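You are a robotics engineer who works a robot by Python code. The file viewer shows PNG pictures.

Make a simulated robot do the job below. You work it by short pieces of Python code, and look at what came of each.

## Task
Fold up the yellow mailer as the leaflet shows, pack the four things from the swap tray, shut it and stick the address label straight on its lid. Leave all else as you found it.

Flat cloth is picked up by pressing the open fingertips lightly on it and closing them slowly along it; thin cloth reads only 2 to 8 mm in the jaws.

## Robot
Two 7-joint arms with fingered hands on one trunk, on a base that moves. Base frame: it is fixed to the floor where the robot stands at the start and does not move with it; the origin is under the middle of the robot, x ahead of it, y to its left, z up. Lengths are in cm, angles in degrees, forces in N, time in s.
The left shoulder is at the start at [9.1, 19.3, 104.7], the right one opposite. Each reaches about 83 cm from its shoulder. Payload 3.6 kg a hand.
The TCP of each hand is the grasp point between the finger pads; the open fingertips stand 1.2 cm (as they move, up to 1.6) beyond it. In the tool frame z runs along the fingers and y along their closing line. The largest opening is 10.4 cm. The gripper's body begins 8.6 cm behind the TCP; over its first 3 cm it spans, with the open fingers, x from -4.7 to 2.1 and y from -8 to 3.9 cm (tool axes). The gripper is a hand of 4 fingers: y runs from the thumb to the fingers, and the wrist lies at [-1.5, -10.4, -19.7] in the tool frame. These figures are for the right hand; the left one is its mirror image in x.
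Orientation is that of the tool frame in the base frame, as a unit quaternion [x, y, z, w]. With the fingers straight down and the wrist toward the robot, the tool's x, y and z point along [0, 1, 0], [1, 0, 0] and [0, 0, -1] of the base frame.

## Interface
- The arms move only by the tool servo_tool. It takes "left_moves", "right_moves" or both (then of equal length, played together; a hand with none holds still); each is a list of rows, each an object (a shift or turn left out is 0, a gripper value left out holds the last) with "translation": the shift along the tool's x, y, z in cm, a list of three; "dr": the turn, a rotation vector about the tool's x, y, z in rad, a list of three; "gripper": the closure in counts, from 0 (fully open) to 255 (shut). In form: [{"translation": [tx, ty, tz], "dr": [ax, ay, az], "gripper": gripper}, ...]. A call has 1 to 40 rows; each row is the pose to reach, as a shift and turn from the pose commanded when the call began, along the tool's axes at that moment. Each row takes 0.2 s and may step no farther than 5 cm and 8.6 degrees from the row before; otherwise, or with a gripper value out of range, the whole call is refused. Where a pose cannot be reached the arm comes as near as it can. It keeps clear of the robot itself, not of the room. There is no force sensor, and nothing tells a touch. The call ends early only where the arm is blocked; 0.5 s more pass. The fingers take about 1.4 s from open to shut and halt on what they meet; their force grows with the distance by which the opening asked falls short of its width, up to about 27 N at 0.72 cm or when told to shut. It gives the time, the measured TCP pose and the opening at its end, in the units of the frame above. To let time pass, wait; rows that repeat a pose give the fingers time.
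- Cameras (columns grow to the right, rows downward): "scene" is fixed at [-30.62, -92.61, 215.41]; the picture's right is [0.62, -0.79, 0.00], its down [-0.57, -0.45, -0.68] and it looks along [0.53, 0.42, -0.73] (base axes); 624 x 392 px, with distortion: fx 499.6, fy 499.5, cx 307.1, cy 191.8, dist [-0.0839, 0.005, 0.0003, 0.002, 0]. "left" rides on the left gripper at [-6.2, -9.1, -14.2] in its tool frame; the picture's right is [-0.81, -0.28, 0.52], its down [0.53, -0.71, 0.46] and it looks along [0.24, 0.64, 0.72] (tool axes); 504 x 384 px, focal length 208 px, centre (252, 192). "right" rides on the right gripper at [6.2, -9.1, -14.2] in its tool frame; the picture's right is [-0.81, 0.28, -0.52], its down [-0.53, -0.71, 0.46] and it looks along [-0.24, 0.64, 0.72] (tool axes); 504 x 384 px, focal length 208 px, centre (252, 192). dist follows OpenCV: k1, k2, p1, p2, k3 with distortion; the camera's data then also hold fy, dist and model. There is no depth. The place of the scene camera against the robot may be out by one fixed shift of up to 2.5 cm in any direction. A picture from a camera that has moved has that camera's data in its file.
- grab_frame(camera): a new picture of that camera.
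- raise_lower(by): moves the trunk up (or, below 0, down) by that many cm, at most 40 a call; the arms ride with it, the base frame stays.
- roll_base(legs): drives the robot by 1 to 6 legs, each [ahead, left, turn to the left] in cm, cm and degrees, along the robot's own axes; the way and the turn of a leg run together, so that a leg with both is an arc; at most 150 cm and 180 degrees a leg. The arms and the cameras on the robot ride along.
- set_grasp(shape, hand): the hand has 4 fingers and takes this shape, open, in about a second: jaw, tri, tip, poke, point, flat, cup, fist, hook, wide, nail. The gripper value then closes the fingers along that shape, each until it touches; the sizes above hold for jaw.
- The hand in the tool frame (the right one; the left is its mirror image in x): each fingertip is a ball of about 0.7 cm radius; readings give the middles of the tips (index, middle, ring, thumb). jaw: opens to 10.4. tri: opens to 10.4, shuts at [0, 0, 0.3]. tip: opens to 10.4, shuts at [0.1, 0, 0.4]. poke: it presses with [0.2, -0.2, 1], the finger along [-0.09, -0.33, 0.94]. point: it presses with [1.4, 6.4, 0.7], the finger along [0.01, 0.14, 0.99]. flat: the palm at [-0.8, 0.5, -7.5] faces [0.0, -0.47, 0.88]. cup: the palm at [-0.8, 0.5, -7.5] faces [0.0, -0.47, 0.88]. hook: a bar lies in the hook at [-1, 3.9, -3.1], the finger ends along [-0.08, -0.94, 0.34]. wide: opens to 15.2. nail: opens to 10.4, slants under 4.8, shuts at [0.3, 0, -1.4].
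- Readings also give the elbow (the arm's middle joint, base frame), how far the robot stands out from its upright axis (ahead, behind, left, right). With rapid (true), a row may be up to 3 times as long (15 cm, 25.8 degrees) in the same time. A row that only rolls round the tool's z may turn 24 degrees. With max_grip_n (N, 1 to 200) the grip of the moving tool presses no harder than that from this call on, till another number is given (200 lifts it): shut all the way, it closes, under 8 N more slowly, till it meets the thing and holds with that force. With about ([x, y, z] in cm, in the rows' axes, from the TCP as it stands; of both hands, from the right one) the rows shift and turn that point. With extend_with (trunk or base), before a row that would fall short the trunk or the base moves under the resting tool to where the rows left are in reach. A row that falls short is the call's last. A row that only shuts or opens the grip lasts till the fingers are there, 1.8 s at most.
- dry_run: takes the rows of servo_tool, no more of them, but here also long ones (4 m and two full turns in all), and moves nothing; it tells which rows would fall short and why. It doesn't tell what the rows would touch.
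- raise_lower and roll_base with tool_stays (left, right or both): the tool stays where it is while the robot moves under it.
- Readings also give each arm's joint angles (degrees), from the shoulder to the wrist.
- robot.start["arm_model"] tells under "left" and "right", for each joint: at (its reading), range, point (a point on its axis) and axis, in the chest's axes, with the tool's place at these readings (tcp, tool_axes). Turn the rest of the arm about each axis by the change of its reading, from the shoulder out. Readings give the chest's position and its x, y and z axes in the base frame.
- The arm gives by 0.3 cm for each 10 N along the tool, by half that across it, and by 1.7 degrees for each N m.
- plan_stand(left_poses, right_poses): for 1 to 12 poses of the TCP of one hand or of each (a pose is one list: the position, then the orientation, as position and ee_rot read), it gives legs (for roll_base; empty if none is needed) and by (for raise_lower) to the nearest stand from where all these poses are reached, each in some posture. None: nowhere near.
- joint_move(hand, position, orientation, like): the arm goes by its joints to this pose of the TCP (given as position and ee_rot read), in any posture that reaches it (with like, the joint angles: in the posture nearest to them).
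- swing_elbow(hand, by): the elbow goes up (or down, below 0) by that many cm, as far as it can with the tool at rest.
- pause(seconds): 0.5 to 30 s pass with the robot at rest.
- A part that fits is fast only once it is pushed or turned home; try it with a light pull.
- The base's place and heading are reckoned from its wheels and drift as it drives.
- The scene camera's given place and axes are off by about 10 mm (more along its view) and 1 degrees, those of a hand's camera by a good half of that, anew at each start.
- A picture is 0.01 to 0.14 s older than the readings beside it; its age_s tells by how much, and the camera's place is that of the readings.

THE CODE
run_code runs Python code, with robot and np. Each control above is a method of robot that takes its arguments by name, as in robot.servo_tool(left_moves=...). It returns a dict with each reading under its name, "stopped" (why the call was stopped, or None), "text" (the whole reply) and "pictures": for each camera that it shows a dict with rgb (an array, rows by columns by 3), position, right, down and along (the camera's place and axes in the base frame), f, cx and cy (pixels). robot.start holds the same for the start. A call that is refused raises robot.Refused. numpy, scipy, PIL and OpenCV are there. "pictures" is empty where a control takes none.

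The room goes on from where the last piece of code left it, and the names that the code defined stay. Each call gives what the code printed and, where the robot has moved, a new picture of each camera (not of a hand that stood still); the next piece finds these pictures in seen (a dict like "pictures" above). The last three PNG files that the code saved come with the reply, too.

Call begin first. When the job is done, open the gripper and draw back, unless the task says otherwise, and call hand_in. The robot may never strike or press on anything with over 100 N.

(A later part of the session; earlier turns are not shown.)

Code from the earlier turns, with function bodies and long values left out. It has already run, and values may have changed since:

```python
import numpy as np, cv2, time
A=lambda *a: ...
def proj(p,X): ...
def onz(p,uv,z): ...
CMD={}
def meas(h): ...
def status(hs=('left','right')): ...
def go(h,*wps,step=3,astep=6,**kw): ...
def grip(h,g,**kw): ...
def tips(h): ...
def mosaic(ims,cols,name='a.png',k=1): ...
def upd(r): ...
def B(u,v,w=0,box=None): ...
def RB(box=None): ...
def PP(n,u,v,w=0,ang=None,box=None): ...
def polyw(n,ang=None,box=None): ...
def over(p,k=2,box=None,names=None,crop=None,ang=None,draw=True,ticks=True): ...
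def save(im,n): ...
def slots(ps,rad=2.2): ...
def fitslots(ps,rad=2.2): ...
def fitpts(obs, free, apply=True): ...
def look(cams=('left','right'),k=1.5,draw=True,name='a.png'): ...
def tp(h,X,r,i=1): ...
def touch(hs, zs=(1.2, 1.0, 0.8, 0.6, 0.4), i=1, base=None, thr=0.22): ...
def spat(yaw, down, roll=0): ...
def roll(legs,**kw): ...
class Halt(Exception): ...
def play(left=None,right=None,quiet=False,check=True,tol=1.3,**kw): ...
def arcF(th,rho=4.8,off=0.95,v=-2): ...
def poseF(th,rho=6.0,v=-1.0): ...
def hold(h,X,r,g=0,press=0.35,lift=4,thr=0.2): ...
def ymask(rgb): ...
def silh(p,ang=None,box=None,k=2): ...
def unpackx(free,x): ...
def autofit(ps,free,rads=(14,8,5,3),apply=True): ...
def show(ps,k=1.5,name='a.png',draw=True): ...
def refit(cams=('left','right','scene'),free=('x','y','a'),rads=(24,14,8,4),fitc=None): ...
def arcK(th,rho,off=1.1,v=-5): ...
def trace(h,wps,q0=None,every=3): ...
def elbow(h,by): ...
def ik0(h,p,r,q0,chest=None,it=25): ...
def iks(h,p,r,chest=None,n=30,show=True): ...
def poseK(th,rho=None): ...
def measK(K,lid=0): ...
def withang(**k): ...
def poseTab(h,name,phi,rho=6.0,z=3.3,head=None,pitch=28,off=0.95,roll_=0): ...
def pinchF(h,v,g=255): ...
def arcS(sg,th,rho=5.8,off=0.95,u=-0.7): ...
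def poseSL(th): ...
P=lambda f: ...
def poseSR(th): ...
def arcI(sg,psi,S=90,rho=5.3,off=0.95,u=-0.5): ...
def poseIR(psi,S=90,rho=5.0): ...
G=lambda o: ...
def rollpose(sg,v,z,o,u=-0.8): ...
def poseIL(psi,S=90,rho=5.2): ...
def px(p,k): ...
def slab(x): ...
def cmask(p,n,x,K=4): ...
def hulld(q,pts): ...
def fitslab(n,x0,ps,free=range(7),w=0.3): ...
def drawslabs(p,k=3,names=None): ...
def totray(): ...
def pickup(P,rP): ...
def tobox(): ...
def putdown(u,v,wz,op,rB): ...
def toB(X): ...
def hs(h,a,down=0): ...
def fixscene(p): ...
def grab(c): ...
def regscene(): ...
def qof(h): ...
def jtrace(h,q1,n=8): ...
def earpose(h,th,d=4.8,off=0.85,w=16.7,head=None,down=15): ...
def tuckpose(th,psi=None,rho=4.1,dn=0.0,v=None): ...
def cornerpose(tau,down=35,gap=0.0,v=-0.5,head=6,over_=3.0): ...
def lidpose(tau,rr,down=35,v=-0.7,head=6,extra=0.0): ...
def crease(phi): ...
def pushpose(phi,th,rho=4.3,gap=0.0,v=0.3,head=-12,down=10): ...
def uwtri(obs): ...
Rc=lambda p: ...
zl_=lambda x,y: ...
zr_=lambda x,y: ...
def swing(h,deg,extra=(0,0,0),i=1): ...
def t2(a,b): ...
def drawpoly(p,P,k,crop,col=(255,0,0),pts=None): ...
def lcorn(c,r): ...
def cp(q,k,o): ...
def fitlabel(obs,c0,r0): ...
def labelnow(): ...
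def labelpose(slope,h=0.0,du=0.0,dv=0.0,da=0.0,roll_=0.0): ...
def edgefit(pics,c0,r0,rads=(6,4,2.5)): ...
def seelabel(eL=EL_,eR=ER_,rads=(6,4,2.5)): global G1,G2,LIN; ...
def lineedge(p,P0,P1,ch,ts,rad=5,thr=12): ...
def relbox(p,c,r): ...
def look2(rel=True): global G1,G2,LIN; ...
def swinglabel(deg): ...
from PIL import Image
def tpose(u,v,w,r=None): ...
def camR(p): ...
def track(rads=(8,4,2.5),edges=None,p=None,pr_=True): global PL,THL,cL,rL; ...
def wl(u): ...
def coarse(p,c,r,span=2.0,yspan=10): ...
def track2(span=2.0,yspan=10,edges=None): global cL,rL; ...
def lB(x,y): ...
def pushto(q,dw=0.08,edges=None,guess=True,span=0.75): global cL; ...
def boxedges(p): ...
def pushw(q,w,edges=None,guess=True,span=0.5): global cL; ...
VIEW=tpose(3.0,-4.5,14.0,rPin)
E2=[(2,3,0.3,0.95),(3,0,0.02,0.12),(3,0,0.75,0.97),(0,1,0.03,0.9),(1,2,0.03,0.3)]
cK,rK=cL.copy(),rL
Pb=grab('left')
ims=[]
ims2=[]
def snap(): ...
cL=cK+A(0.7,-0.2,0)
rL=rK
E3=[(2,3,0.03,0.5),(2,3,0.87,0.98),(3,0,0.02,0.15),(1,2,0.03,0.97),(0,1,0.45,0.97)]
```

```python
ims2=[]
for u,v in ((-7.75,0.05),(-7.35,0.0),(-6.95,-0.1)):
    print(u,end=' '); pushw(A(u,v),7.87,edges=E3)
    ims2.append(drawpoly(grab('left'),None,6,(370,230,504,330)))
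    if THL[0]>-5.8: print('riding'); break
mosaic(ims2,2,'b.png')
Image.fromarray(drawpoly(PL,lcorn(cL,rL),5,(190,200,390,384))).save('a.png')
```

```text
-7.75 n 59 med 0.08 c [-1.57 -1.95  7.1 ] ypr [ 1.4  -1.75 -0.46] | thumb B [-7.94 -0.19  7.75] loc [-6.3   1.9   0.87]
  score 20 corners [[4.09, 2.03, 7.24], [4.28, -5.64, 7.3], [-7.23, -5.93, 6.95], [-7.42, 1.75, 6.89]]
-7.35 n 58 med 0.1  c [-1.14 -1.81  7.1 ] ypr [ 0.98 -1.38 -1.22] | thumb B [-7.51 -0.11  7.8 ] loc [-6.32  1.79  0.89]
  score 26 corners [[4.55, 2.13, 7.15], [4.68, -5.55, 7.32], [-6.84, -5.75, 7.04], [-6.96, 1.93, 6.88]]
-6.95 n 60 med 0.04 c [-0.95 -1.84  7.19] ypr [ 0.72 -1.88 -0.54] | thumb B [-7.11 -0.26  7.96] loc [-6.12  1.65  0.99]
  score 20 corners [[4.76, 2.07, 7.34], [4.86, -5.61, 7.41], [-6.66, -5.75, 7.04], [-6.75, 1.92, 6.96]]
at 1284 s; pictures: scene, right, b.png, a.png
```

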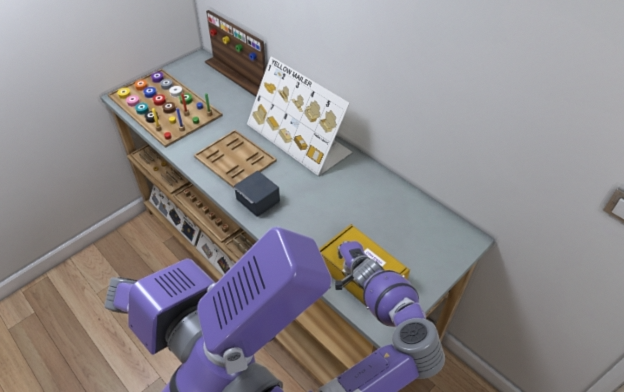

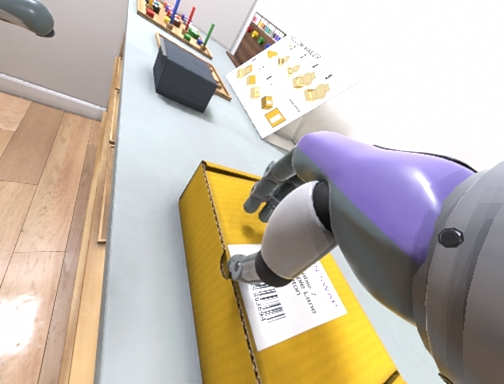

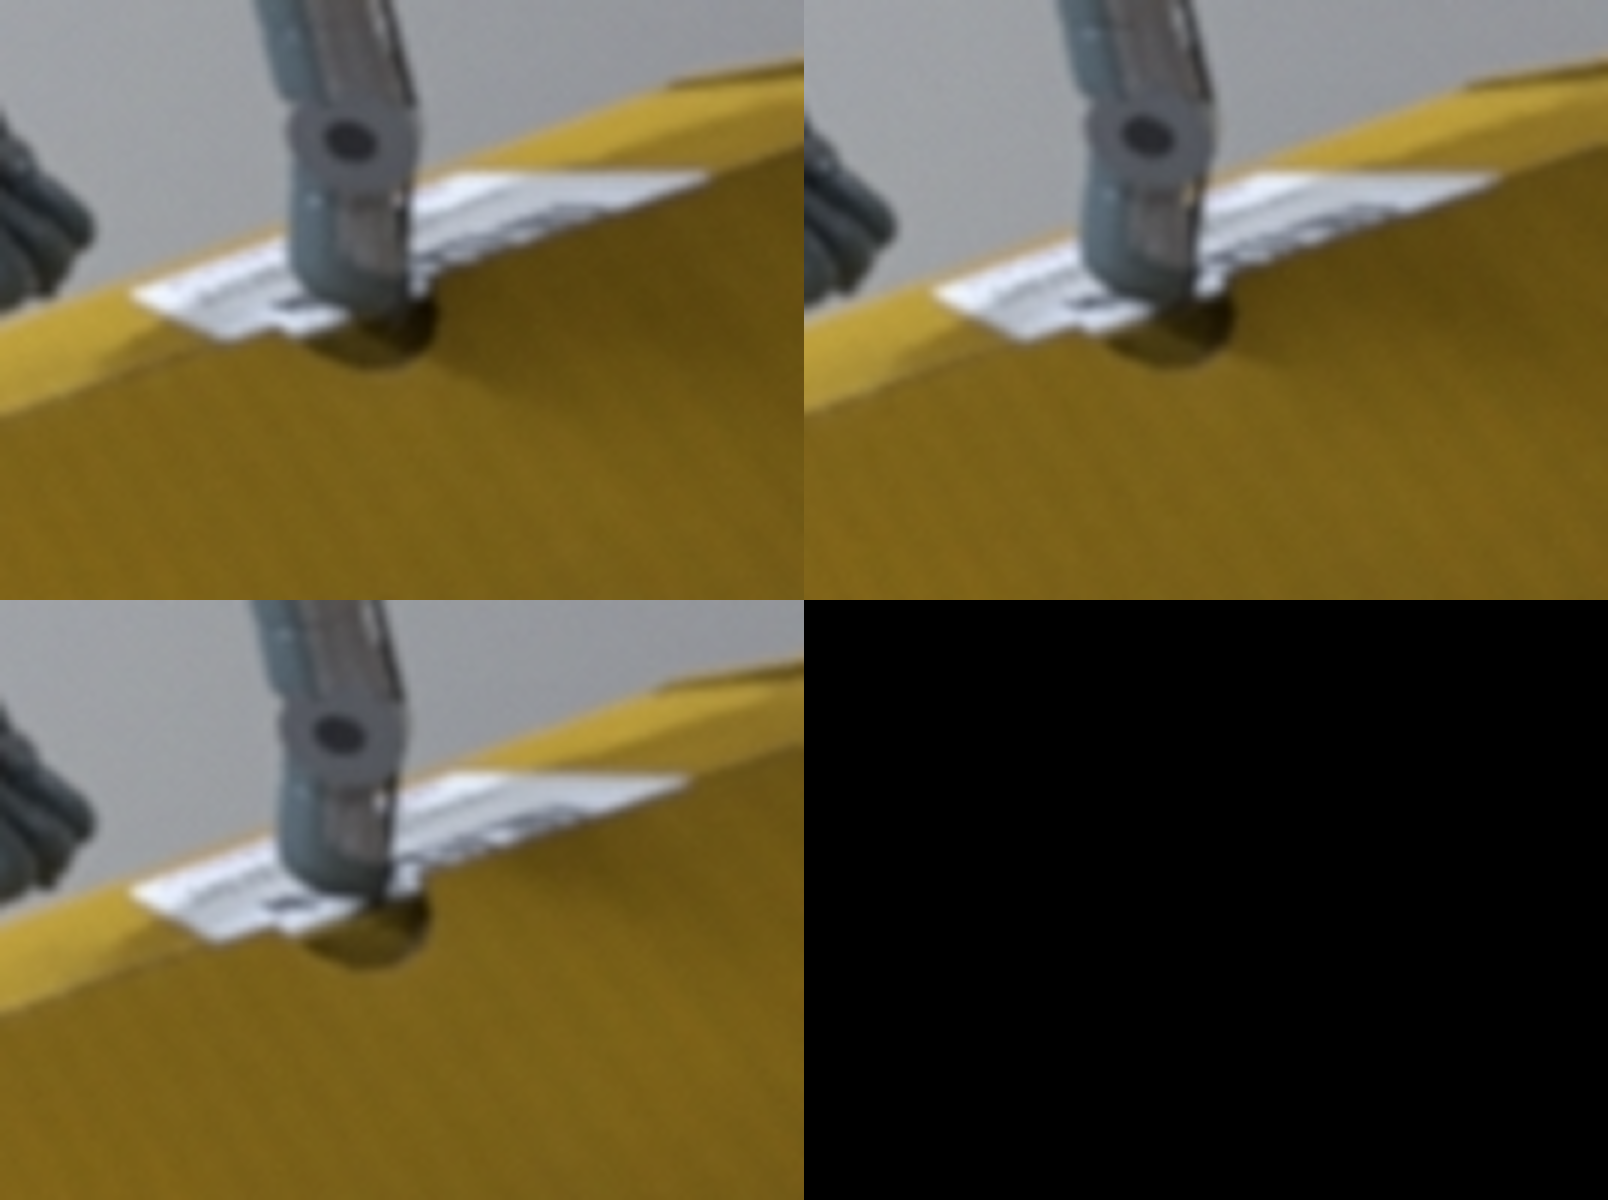

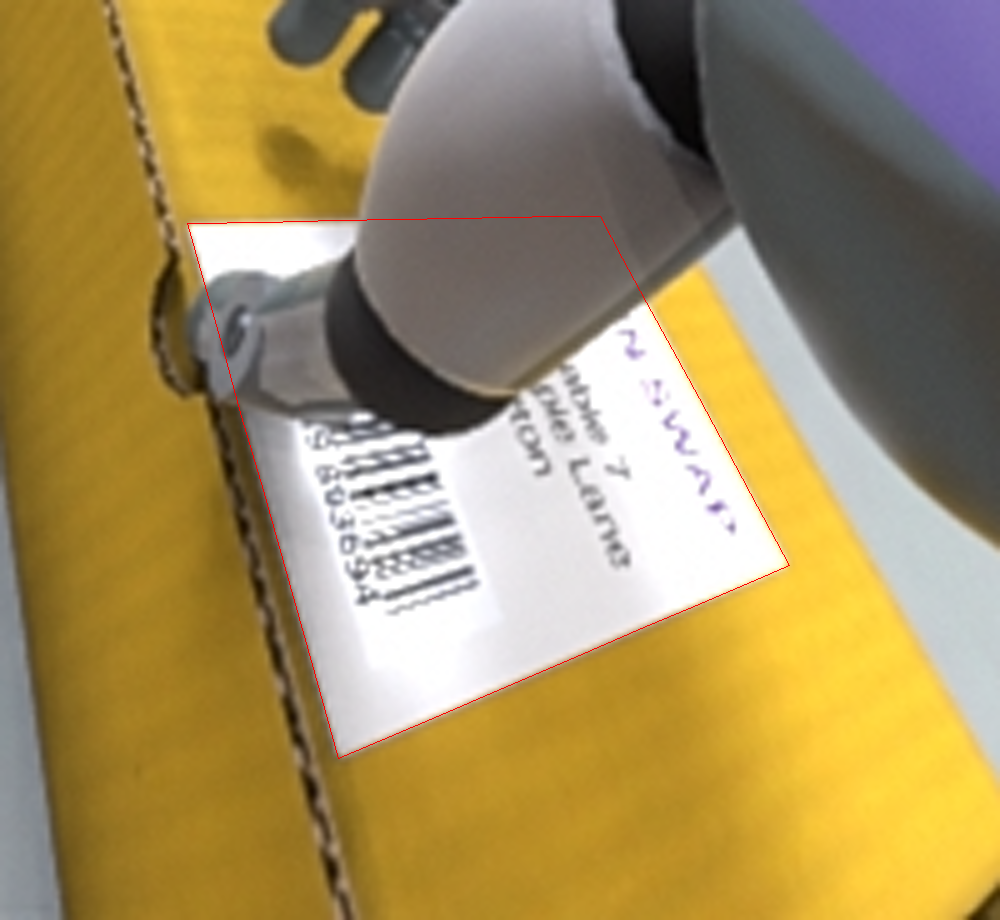

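```python
for u,v in ((-6.55,-0.25),):
    print(u,end=' '); pushw(A(u,v),7.88,edges=E3)
go('right',tpose(-6.8,-0.2,7.95),tpose(-6.8,-0.2,12),quiet=True,step=0.5)
go('right',VIEW,quiet=True)
track2(span=0.75,yspan=4)
def rel(p):
    z=B(0,0,7.33)[2]
    bk,lf,fr=boxedges(p)
    def rfit(x,y):
        m=np.abs(y-np.median(y))<0.3; k=np.polyfit(x[m],y[m],1); m=np.abs(y-np.polyval(k,x))<0.06; return np.polyfit(x[m],y[m],1)
    kb=rfit(bk[:,1],bk[:,0]); kl=rfit(lf[:,0],lf[:,1]); kf=rfit(fr[:,1],fr[:,0])
    P=np.array([toB(onz(p,proj(p,q)[0],B(0,0,7.3+0.028*(toB(q)[0]-7.7))[2])) for q in lcorn(cL,rL)]); c=P.mean(0)
    ya=np.degrees(np.arctan2(*((P[0]+P[1]-P[2]-P[3])[[1,0]]))); yb=np.degrees(np.arctan2(*((P[0]+P[3]-P[1]-P[2])[[1,0]])))-90
    print('box: back u %.2f yaw %.2f | front u %.2f yaw %.2f | left v %.2f yaw %.2f'%(np.polyval(kb,-2),-np.degrees(kb[0]),np.polyval(kf,-2),-np.degrees(kf[0]),np.polyval(kl,0),np.degrees(kl[0])))
    print('label c',c.round(2),'yaw long %.2f short %.2f'%(ya,yb),'size %.2f x %.2f'%(np.linalg.norm(P[0]-P[3]),np.linalg.norm(P[0]-P[1])))
    print('gap back %.2f (want 1.95) gap front %.2f, centre from left %.2f (want 14.15)'%(np.polyval(kb,c[1])-(P[0,0]+P[1,0])/2,(P[2,0]+P[3,0])/2-np.polyval(kf,c[1]),np.polyval(kl,c[0])-c[1]))
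rel(PL)
Image.fromarray(drawpoly(PL,lcorn(cL,rL),3,(0,60,400,384))).save('a.png')
```

```text
-6.55 n 60 med 0.06 c [-0.92 -1.89  7.15] ypr [ 0.68 -1.82 -0.6 ] | thumb B [-6.67 -0.42  7.97] loc [-5.7   1.53  1.02]
  score 22 corners [[4.79, 2.02, 7.29], [4.88, -5.66, 7.37], [-6.63, -5.8, 7.0], [-6.72, 1.88, 6.92]]
n 48 med 0.07 c [-0.87 -1.95  7.19] ypr [ 0.83 -1.29  0.88] | thumb B [ 2.89 -4.66 14.02] loc [ 3.88 -2.65  6.79]
  score 49 corners [[4.83, 1.97, 7.38], [4.94, -5.71, 7.26], [-6.57, -5.88, 7.0], [-6.69, 1.8, 7.12]]
box: back u 8.11 yaw 0.40 | front u -7.42 yaw 0.10 | left v 12.03 yaw 0.15
label c [-0.85 -1.9   7.06] yaw long 0.74 short 0.63 size 11.61 x 7.75
gap back 3.18 (want 1.95) gap front 0.78, centre from left 13.94 (want 14.15)
at 1289 s; pictures: scene, right, a.png
```

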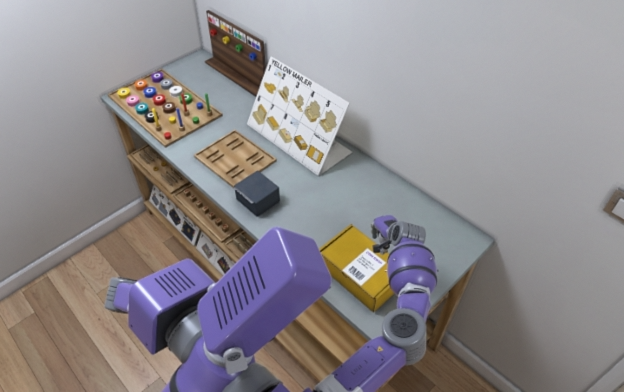

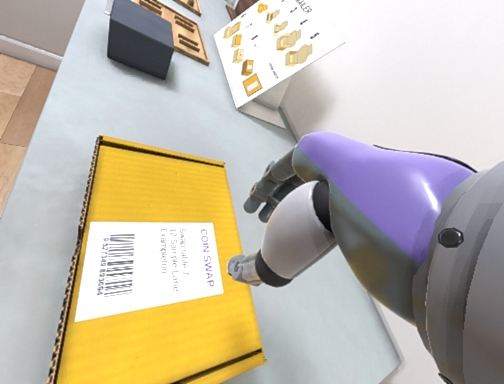

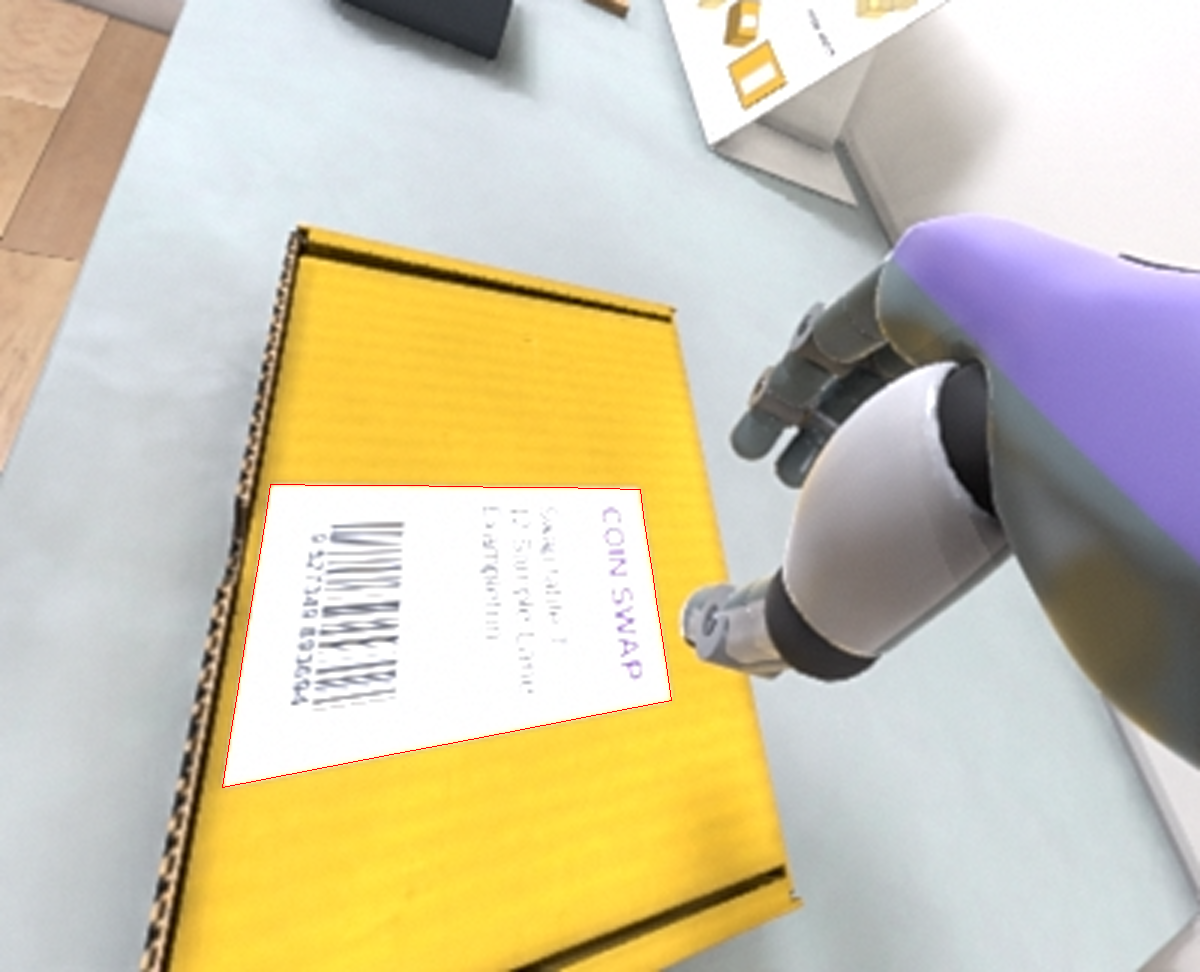

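```python
q0=lB(0,3.84+0.9); print(q0)
go('right',tpose(q0[0],q0[1],11),quiet=True)
go('right',tpose(q0[0],q0[1],8.5),quiet=True,step=1.0)
E1=[(2,3,0.2,0.95),(3,0,0.03,0.4),(0,1,0.03,0.9),(1,2,0.03,0.5)]
track2(span=0.5,yspan=2,edges=E1)
wq=8.02
for dv in (0,0.35,0.6,0.8,1.0):
    go('right',tpose(q0[0],q0[1]+0.1-dv,wq),quiet=True,step=0.25); print(dv,end=' '); track(rads=(5,4,2.5),edges=E1)
    lf=lineedge(PL,B(-6.5,12,7.45),B(-2,12,7.45),2,np.linspace(0,1,8)); print('   left wall v %.2f, label from left %.2f'%(np.median(lf[:,1]),np.median(lf[:,1])-toB(cL)[1]))
    if THL[1]<3.85 or np.median(lf[:,1])-toB(cL)[1]>14.1+0.1: break
Image.fromarray(drawpoly(PL,lcorn(cL,rL),3,(60,150,420,384))).save('a.png')
```

```text
[-0.94  2.78]
n 34 med 0.04 c [-0.94 -1.79  7.18] ypr [ 1.02 -1.2   0.01] | thumb B [-1.16  2.78  8.6 ] loc [-0.11  4.58  1.42]
  score 23 corners [[4.75, 2.15, 7.3], [4.89, -5.53, 7.3], [-6.63, -5.73, 7.06], [-6.77, 1.95, 7.06]]
0 n 35 med 0.04 c [-0.94 -1.94  7.15] ypr [ 0.89 -1.27  0.14] | thumb B [-1.17  2.62  8.14] loc [-0.14  4.57  0.98]
   left wall v 11.95, label from left 13.89
0.35 n 37 med 0.04 c [-0.95 -1.93  7.16] ypr [ 0.82 -1.42  0.05] | thumb B [-1.18  2.26  8.16] loc [-0.14  4.19  1.  ]
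   left wall v 12.04, label from left 13.96
0.6 n 38 med 0.05 c [-0.92 -1.86  7.  ] ypr [ 0.8  -1.35 -0.18] | thumb B [-1.06  2.11  8.01] loc [-0.06  3.97  1.02]
   left wall v 11.90, label from left 13.77
0.8 n 40 med 0.05 c [-0.95 -1.85  7.17] ypr [ 0.82 -1.54 -0.17] | thumb B [-1.13  1.99  8.18] loc [-0.09  3.84  1.02]
   left wall v 12.06, label from left 13.90
at 1294 s; pictures: scene, right, a.png
```

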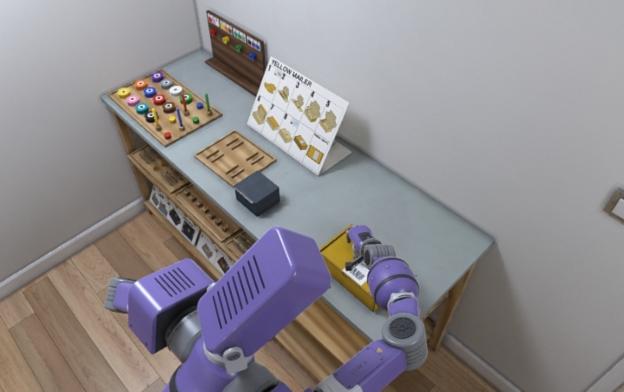

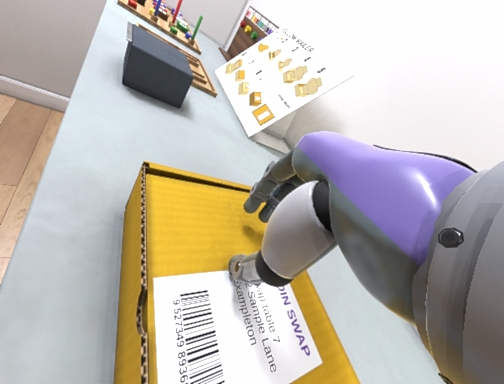

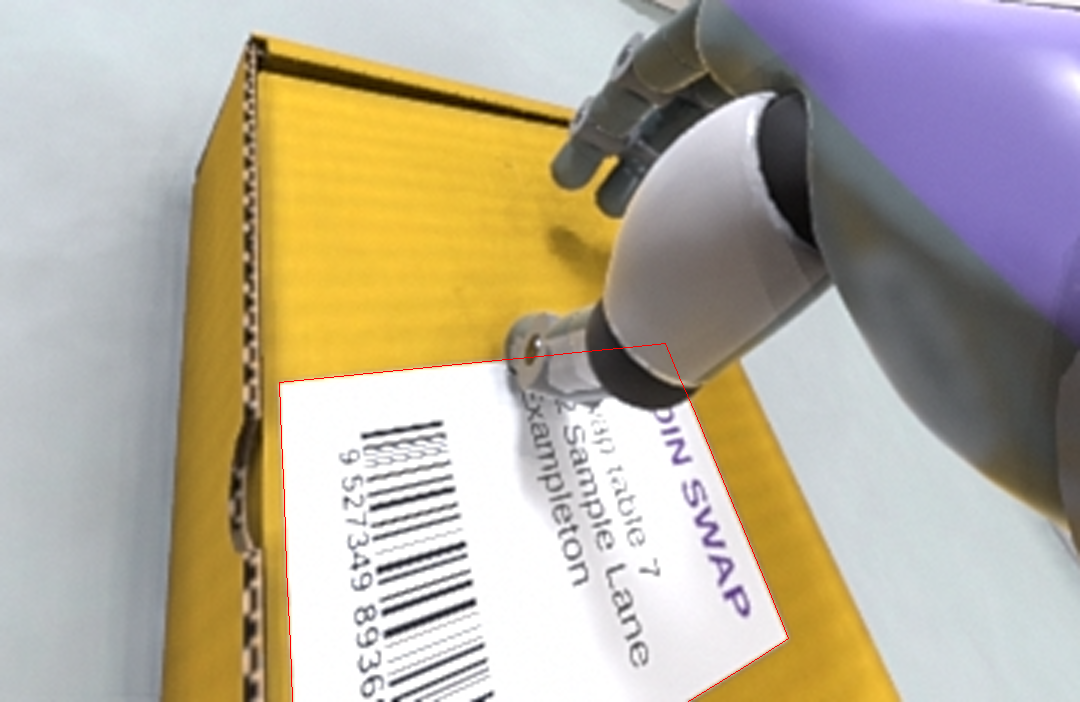

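```python
for dv in (1.0,1.2,1.4):
    go('right',tpose(q0[0],q0[1]+0.1-dv,wq),quiet=True,step=0.25); print(dv,end=' '); track(rads=(5,4,2.5),edges=E1)
    lf=lineedge(PL,B(-6.5,12,7.45),B(-2,12,7.45),2,np.linspace(0,1,8)); print('   left wall v %.2f, label from left %.2f'%(np.median(lf[:,1]),np.median(lf[:,1])-toB(cL)[1]))
    if np.median(lf[:,1])-toB(cL)[1]>14.15: break
Image.fromarray(drawpoly(PL,lcorn(cL,rL),3,(60,150,420,384))).save('a.png')
go('right',tpose(q0[0],q0[1]+0.1-dv,12),quiet=True,step=0.7)
go('right',VIEW,quiet=True)
track2(span=0.5,yspan=2); rel(PL)
```

```text
1.0 n 41 med 0.05 c [-0.96 -1.78  7.08] ypr [ 0.95 -1.4  -0.33] | thumb B [-1.13  1.84  8.12] loc [-0.08  3.62  1.07]
   left wall v 12.03, label from left 13.81
1.2 n 40 med 0.06 c [-0.94 -1.95  7.13] ypr [ 0.93 -1.39 -0.27] | thumb B [-1.16  1.46  8.14] loc [-0.14  3.4   1.03]
   left wall v 11.92, label from left 13.87
1.4 n 44 med 0.05 c [-0.93 -1.95  7.14] ypr [ 0.8  -1.41 -0.4 ] | thumb B [-1.13  1.2   8.14] loc [-0.13  3.15  1.02]
   left wall v 11.96, label from left 13.92
n 48 med 0.07 c [-0.86 -1.91  7.25] ypr [ 0.74 -1.55  0.79] | thumb B [ 2.99 -4.58 14.18] loc [ 4.   -2.63  6.86]
  score 48 corners [[4.85, 2.01, 7.46], [4.95, -5.67, 7.35], [-6.56, -5.82, 7.04], [-6.67, 1.86, 7.14]]
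box: back u 8.20 yaw 0.37 | front u -7.44 yaw -0.18 | left v 12.13 yaw 0.25
label c [-0.81 -1.84  7.06] yaw long 0.72 short 0.57 size 11.65 x 7.78
gap back 3.20 (want 1.95) gap front 0.81, centre from left 13.97 (want 14.15)
at 1299 s; pictures: scene, right, a.png
```

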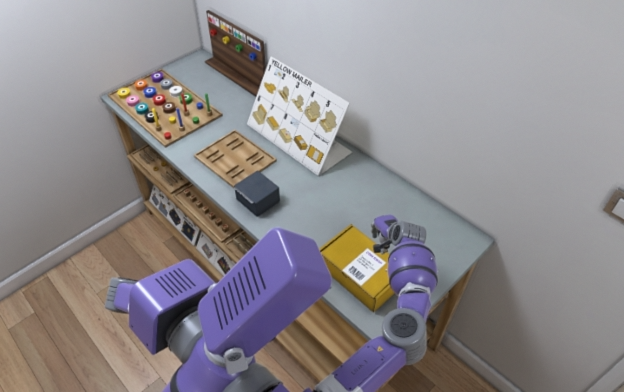

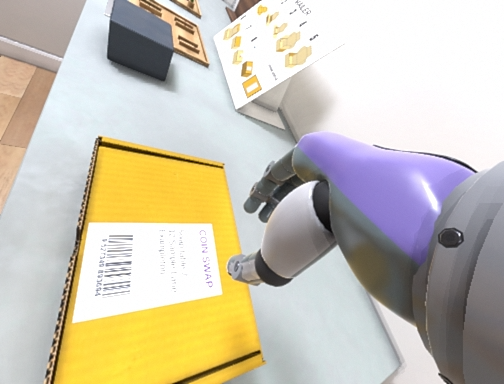

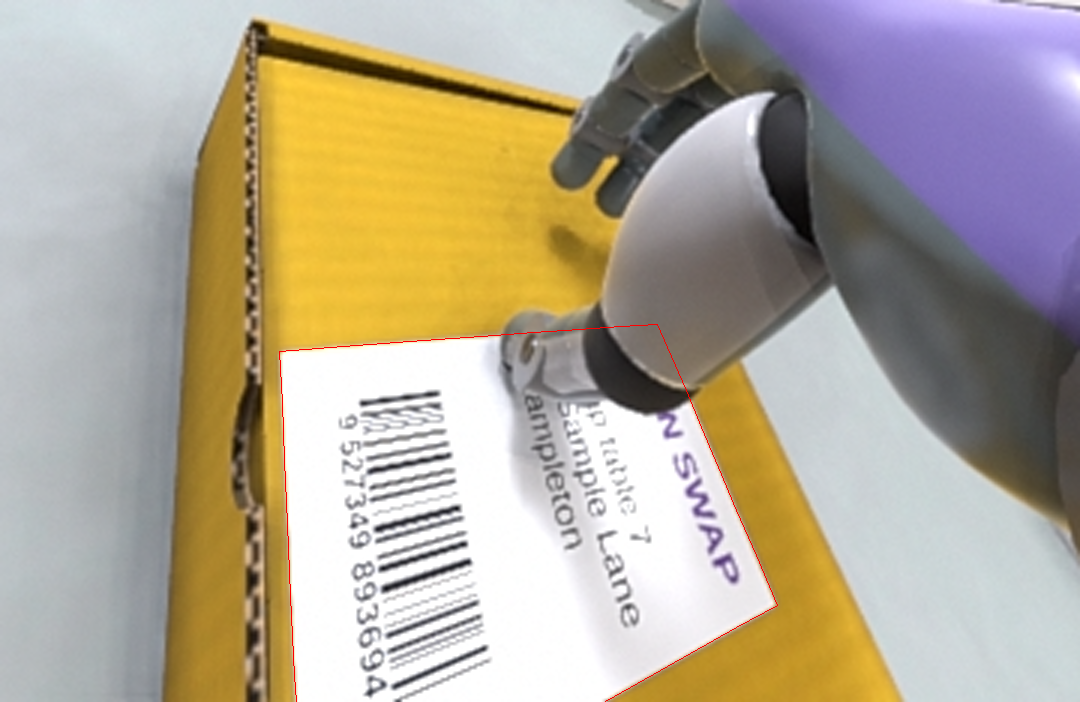

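```python
cS,rS=cL.copy(),rL
def wtop(u): return 8.14+0.028*(u+1.1)
def press(x,y,dep=0.4,hold=0.6):
    q=toB(cS+rS.apply(A(x,y,0)))[:2]+A(0.1,0.1); w=wtop(q[0])
    go('right',tpose(q[0],q[1],w+0.9),quiet=True,step=2.0)
    go('right',tpose(q[0],q[1],w+0.15),tpose(q[0],q[1],w-dep),quiet=True,step=0.3)
    upd(robot.pause(seconds=hold)); e=(meas('right')[0]-CMD['right'][0])[2]
    go('right',tpose(q[0],q[1],w+0.9),quiet=True,step=0.8); return round(e,2)
go('right',tpose(-0.8,-1.8,11),quiet=True)
print('centre',press(0,0,0.45,1.5))
go('right',VIEW,quiet=True)
track2(span=0.5,yspan=2); rel(PL)
```

```text
centre 0.28
n 48 med 0.07 c [-0.9  -1.99  7.03] ypr [ 0.84 -1.86  0.63] | thumb B [ 2.74 -4.81 13.79] loc [ 3.81 -2.8   6.67]
  score 45 corners [[4.8, 1.93, 7.26], [4.91, -5.75, 7.18], [-6.6, -5.92, 6.8], [-6.71, 1.76, 6.89]]
box: back u 8.05 yaw 0.61 | front u -7.43 yaw 0.21 | left v 11.83 yaw 0.58
label c [-0.9  -1.99  7.06] yaw long 0.92 short 0.69 size 11.54 x 7.71
gap back 3.20 (want 1.95) gap front 0.77, centre from left 13.81 (want 14.15)
at 1305 s; pictures: scene
```

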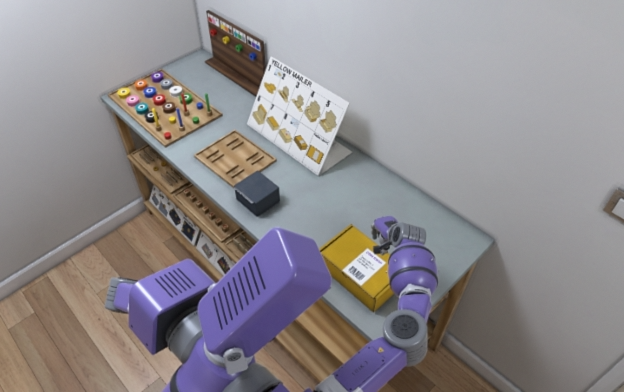

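```python
go('right',tpose(3.5,-4.5,11),quiet=True)
out=[]
for i,x in enumerate((4.4,2.2,0,-2.2,-4.3)):
    for y in ((-2.6,0,2.6) if i%2==0 else (2.6,0,-2.6)):
        out.append(press(x,y,0.42,0.5))
print(out)
p,r=CMD['right'][:2]
go('right',(p+A(0,0,3),r),quiet=True)
go('right',VIEW,quiet=True)
track2(span=0.5,yspan=2); rel(PL)
Image.fromarray(drawpoly(PL,None,4,(0,110,330,384))).save('a.png')
Image.fromarray(drawpoly(grab('left'),None,6,(290,210,504,384))).save('b.png')
```

```text
[np.float64(0.26), np.float64(0.21), np.float64(0.26), np.float64(0.37), np.float64(0.32), np.float64(0.32), np.float64(0.36), np.float64(0.36), np.float64(0.34), np.float64(0.27), np.float64(0.3), np.float64(0.43), np.float64(0.31), np.float64(0.3), np.float64(0.2)]
n 48 med 0.06 c [-0.93 -2.01  7.27] ypr [ 0.69 -1.6   0.88] | thumb B [ 2.85 -4.68 14.18] loc [ 3.94 -2.61  6.84]
  score 50 corners [[4.78, 1.9, 7.49], [4.88, -5.78, 7.37], [-6.64, -5.92, 7.05], [-6.73, 1.76, 7.17]]
box: back u 8.14 yaw 0.29 | front u -7.49 yaw -0.03 | left v 12.06 yaw 0.25
label c [-0.88 -1.94  7.06] yaw long 0.69 short 0.50 size 11.67 x 7.79
gap back 3.21 (want 1.95) gap front 0.79, centre from left 13.99 (want 14.15)
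at 1360 s; pictures: scene, right, a.png, b.png
```

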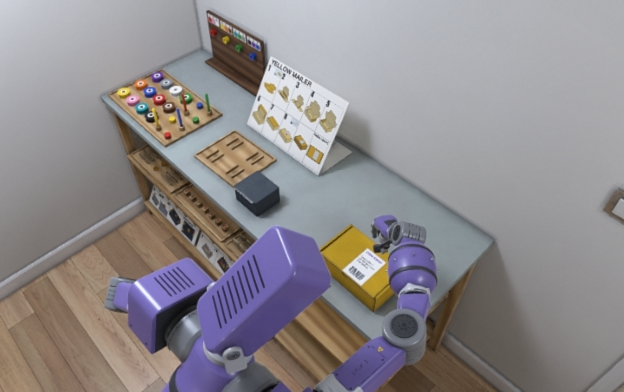

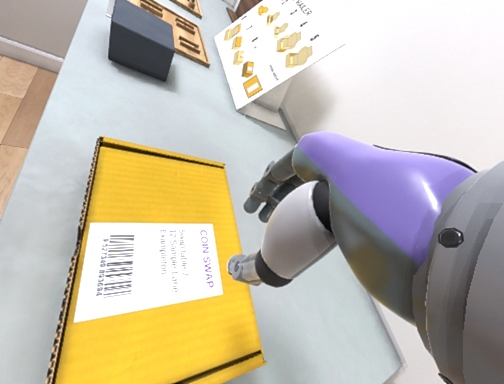

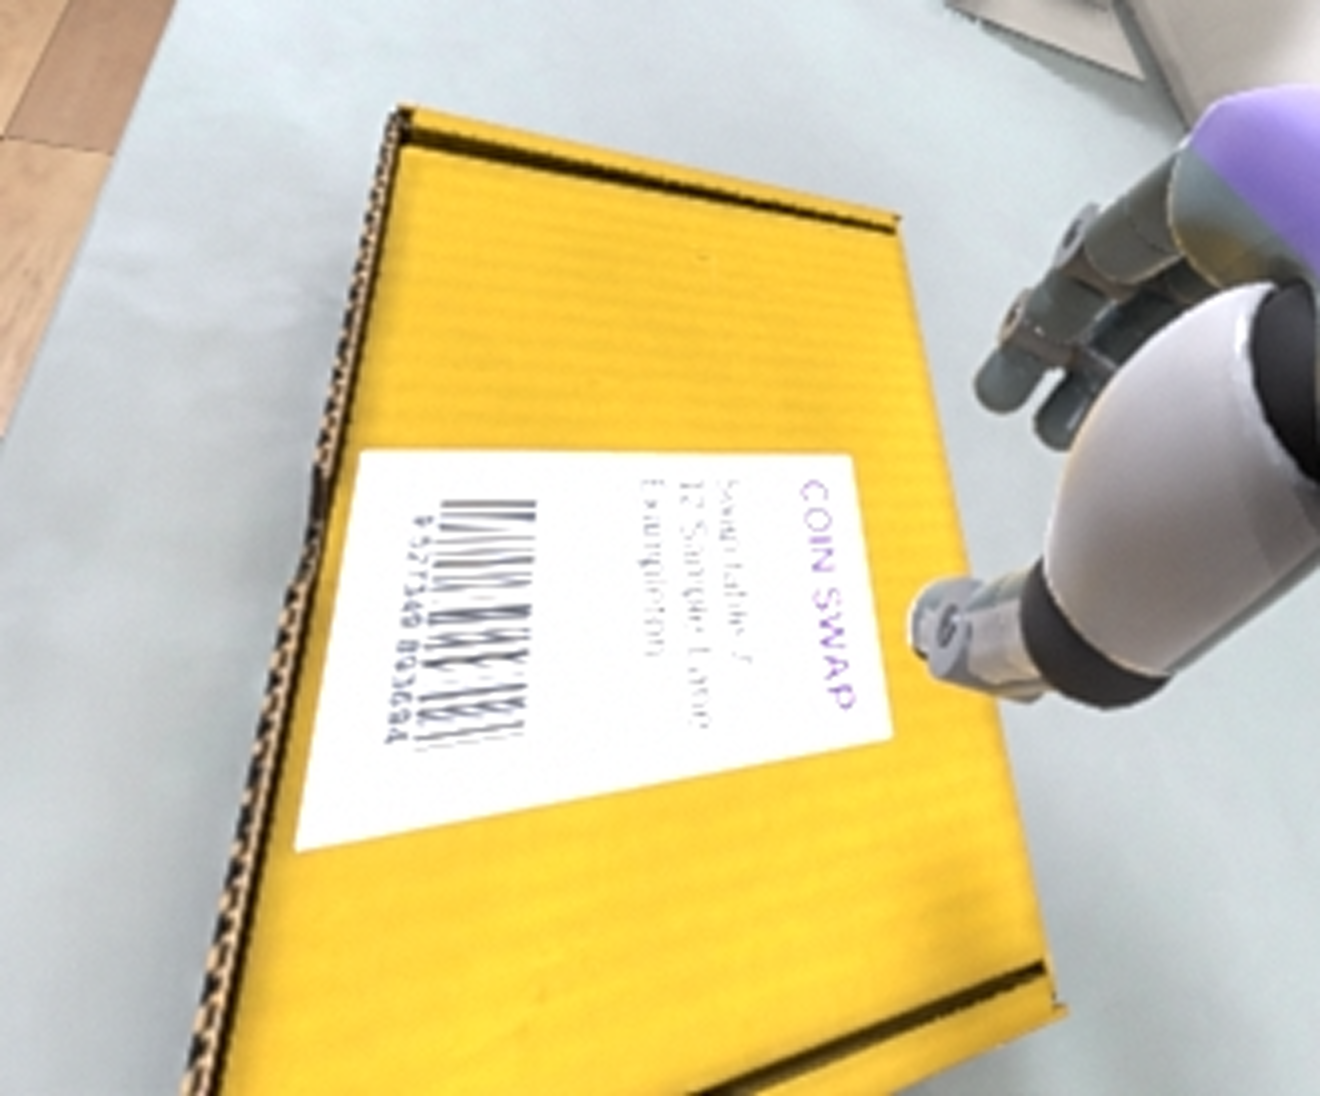

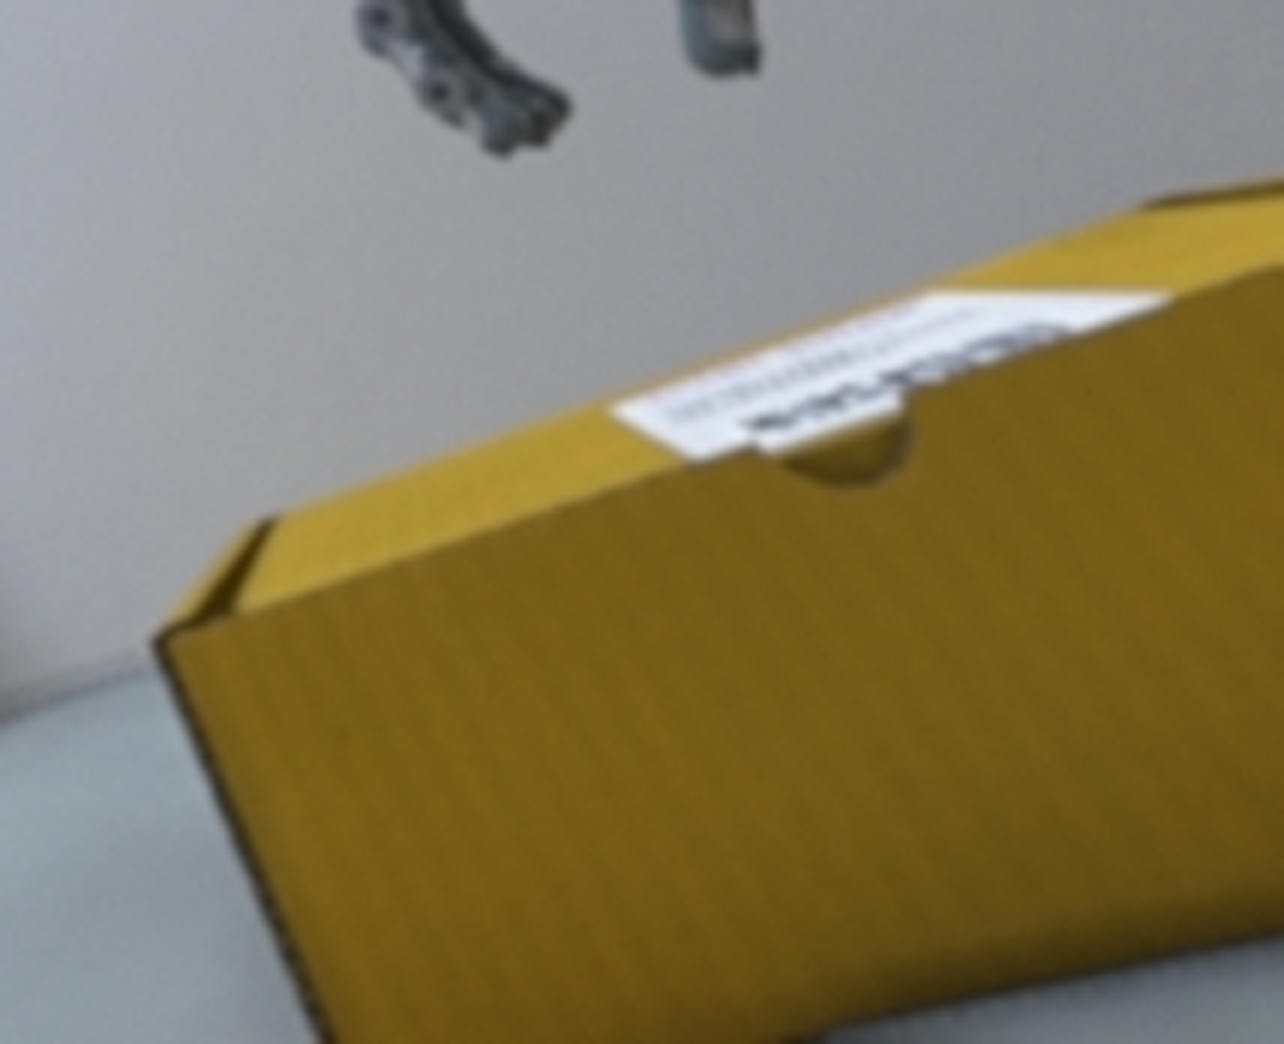

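```python
q=toB(cS)[:2]+A(-0.5,0.1); w=wtop(q[0])
go('right',tpose(q[0],q[1],w+1.5),quiet=True)
go('right',tpose(q[0],q[1],w+0.15),tpose(q[0],q[1],w-0.22),quiet=True,step=0.3)
go('right',tpose(q[0]+1.1,q[1],w-0.19),quiet=True,step=0.2)
go('right',tpose(q[0]+1.0,q[1],w+3),quiet=True,step=0.7)
go('right',VIEW,quiet=True)
track2(span=1.25,yspan=2); 
try: rel(PL)
except Exception as e: print(e)
Image.fromarray(drawpoly(PL,None,4,(0,110,330,384))).save('a.png')
```

```text
n 48 med 0.07 c [-0.69 -1.96  7.08] ypr [ 0.75 -1.7   0.55] | thumb B [ 3.11 -4.45 13.69] loc [ 3.96 -2.48  6.52]
  score 48 corners [[5.02, 1.95, 7.28], [5.12, -5.73, 7.21], [-6.39, -5.88, 6.87], [-6.49, 1.8, 6.94]]
too many indices for array: array is 1-dimensional, but 2 were indexed
at 1367 s; pictures: scene, right, a.png
```

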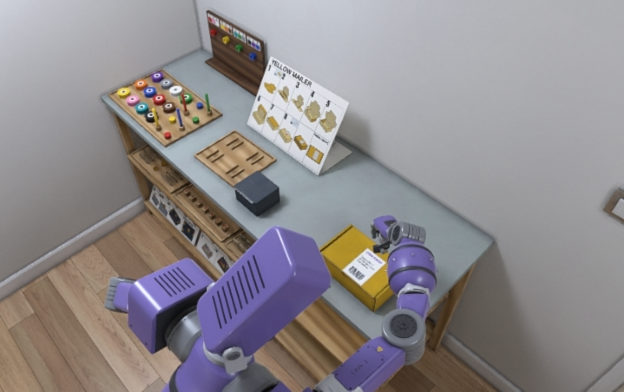

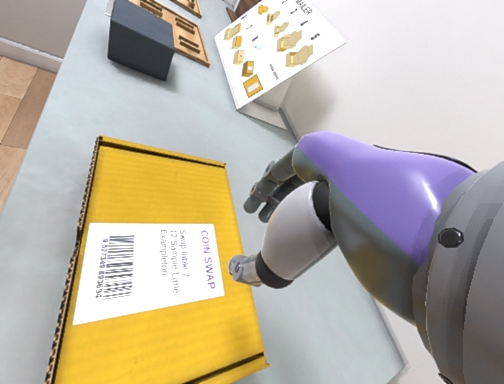

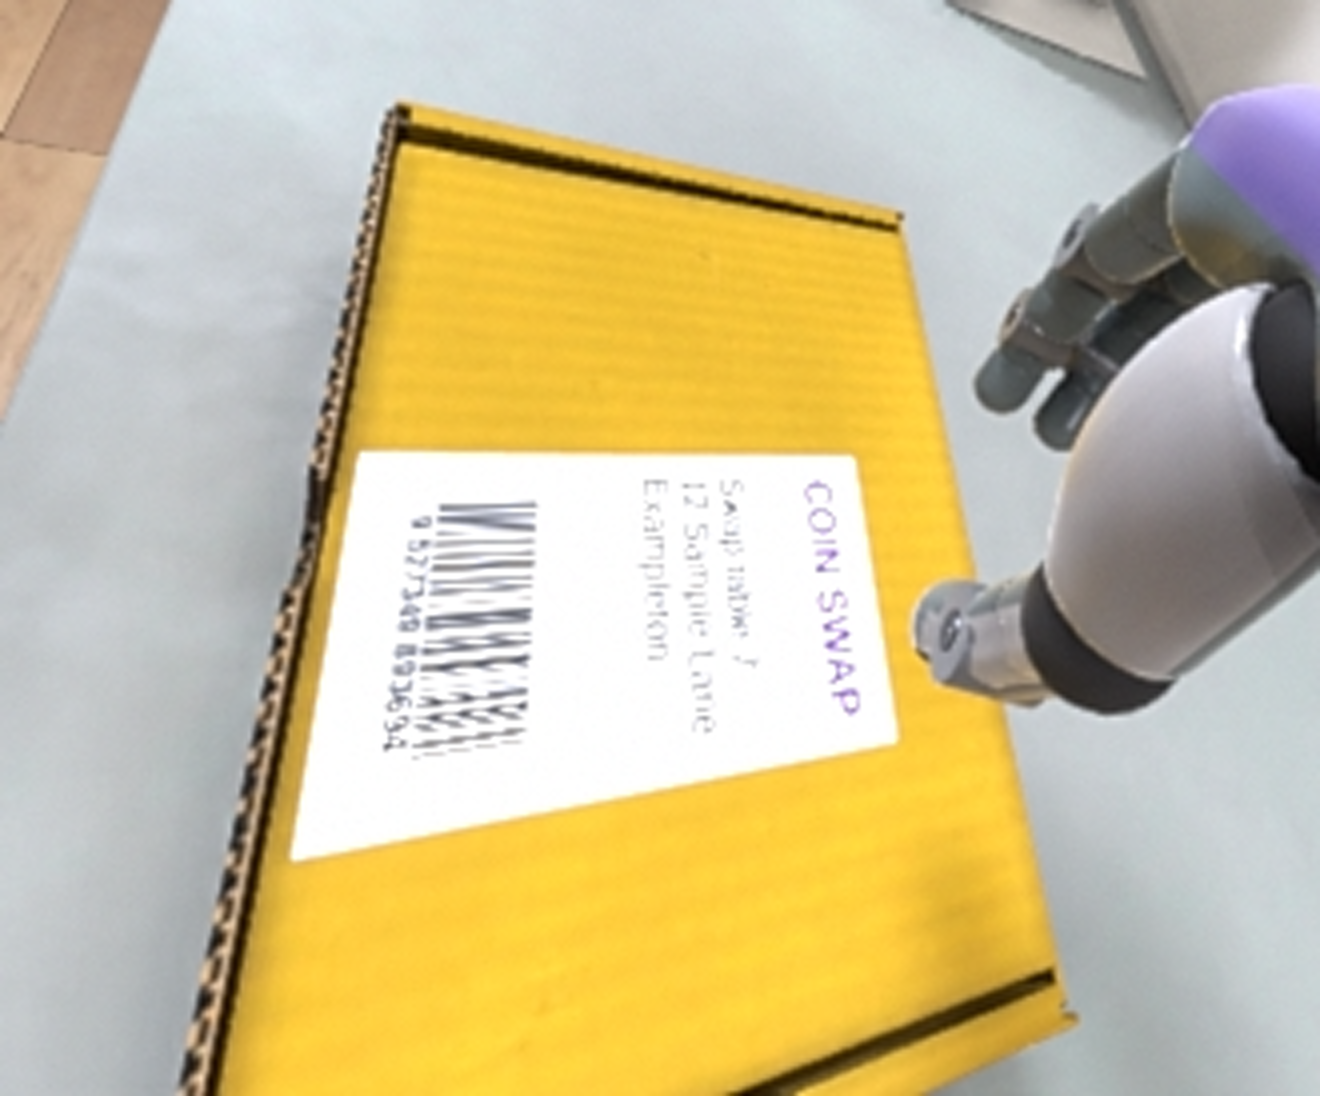

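```python
p,r=CMD['right'][:2]
go('right',(p+A(-3,-2,6),r),quiet=True)
go('right',(A(42,-60,103),r))
grip('right',0); grip('left',0)
upd(robot.pause(seconds=5))
status()
Pr=grab('right'); Ps=grab('scene')
Image.fromarray(Pr['rgb']).resize((1260,960),Image.LANCZOS).save('a.png')
Image.fromarray(Ps['rgb'][0:340,80:520]).resize((1320,1020),Image.LANCZOS).save('b.png')
Image.fromarray(np.asarray(robot.start['pictures']['scene']['rgb'],np.uint8)[0:340,80:520]).resize((1320,1020),Image.LANCZOS).save('c.png')
```

```text
right pos [ 41.94 -60.45 103.03] err [-0.06 -0.45  0.03] roterr [-0.18 -0.14 -0.02] w 4.11 q [149.7, 53.5, -108.7, 116.2, 105.8, -44.2, 1.9]
t 1369.5 stopped None
right pos [ 41.94 -60.47 103.03] err [-0.06 -0.47  0.03] roterr [-0.05 -0.05  0.03] w 9.67 q [149.7, 53.4, -108.7, 116.1, 105.9, -44.2, 1.9]
t 1374.7 stopped None
left pos [ 36.57 -33.09  95.78] err [-0.13  0.04  0.01] roterr [-0.17 -0.04  0.1 ] w 10.25 q [13.1, 54.5, -32.7, 137.4, -91.4, -59.2, 114.4]
t 1376.6 stopped None
left pos [ 36.57 -33.09  95.78] err [-0.13  0.04  0.01] roterr [-0.17 -0.04  0.1 ] w 10.25 q [13.1, 54.5, -32.7, 137.4, -91.4, -59.2, 114.4]
right pos [ 41.94 -60.47 103.03] err [-0.06 -0.47  0.03] roterr [-0.05 -0.05  0.03] w 9.67 q [149.7, 53.4, -108.7, 116.1, 105.9, -44.2, 1.9]
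t 1381.8 stopped None
at 1382 s; pictures: scene, right, left, a.png, b.png, c.png
```

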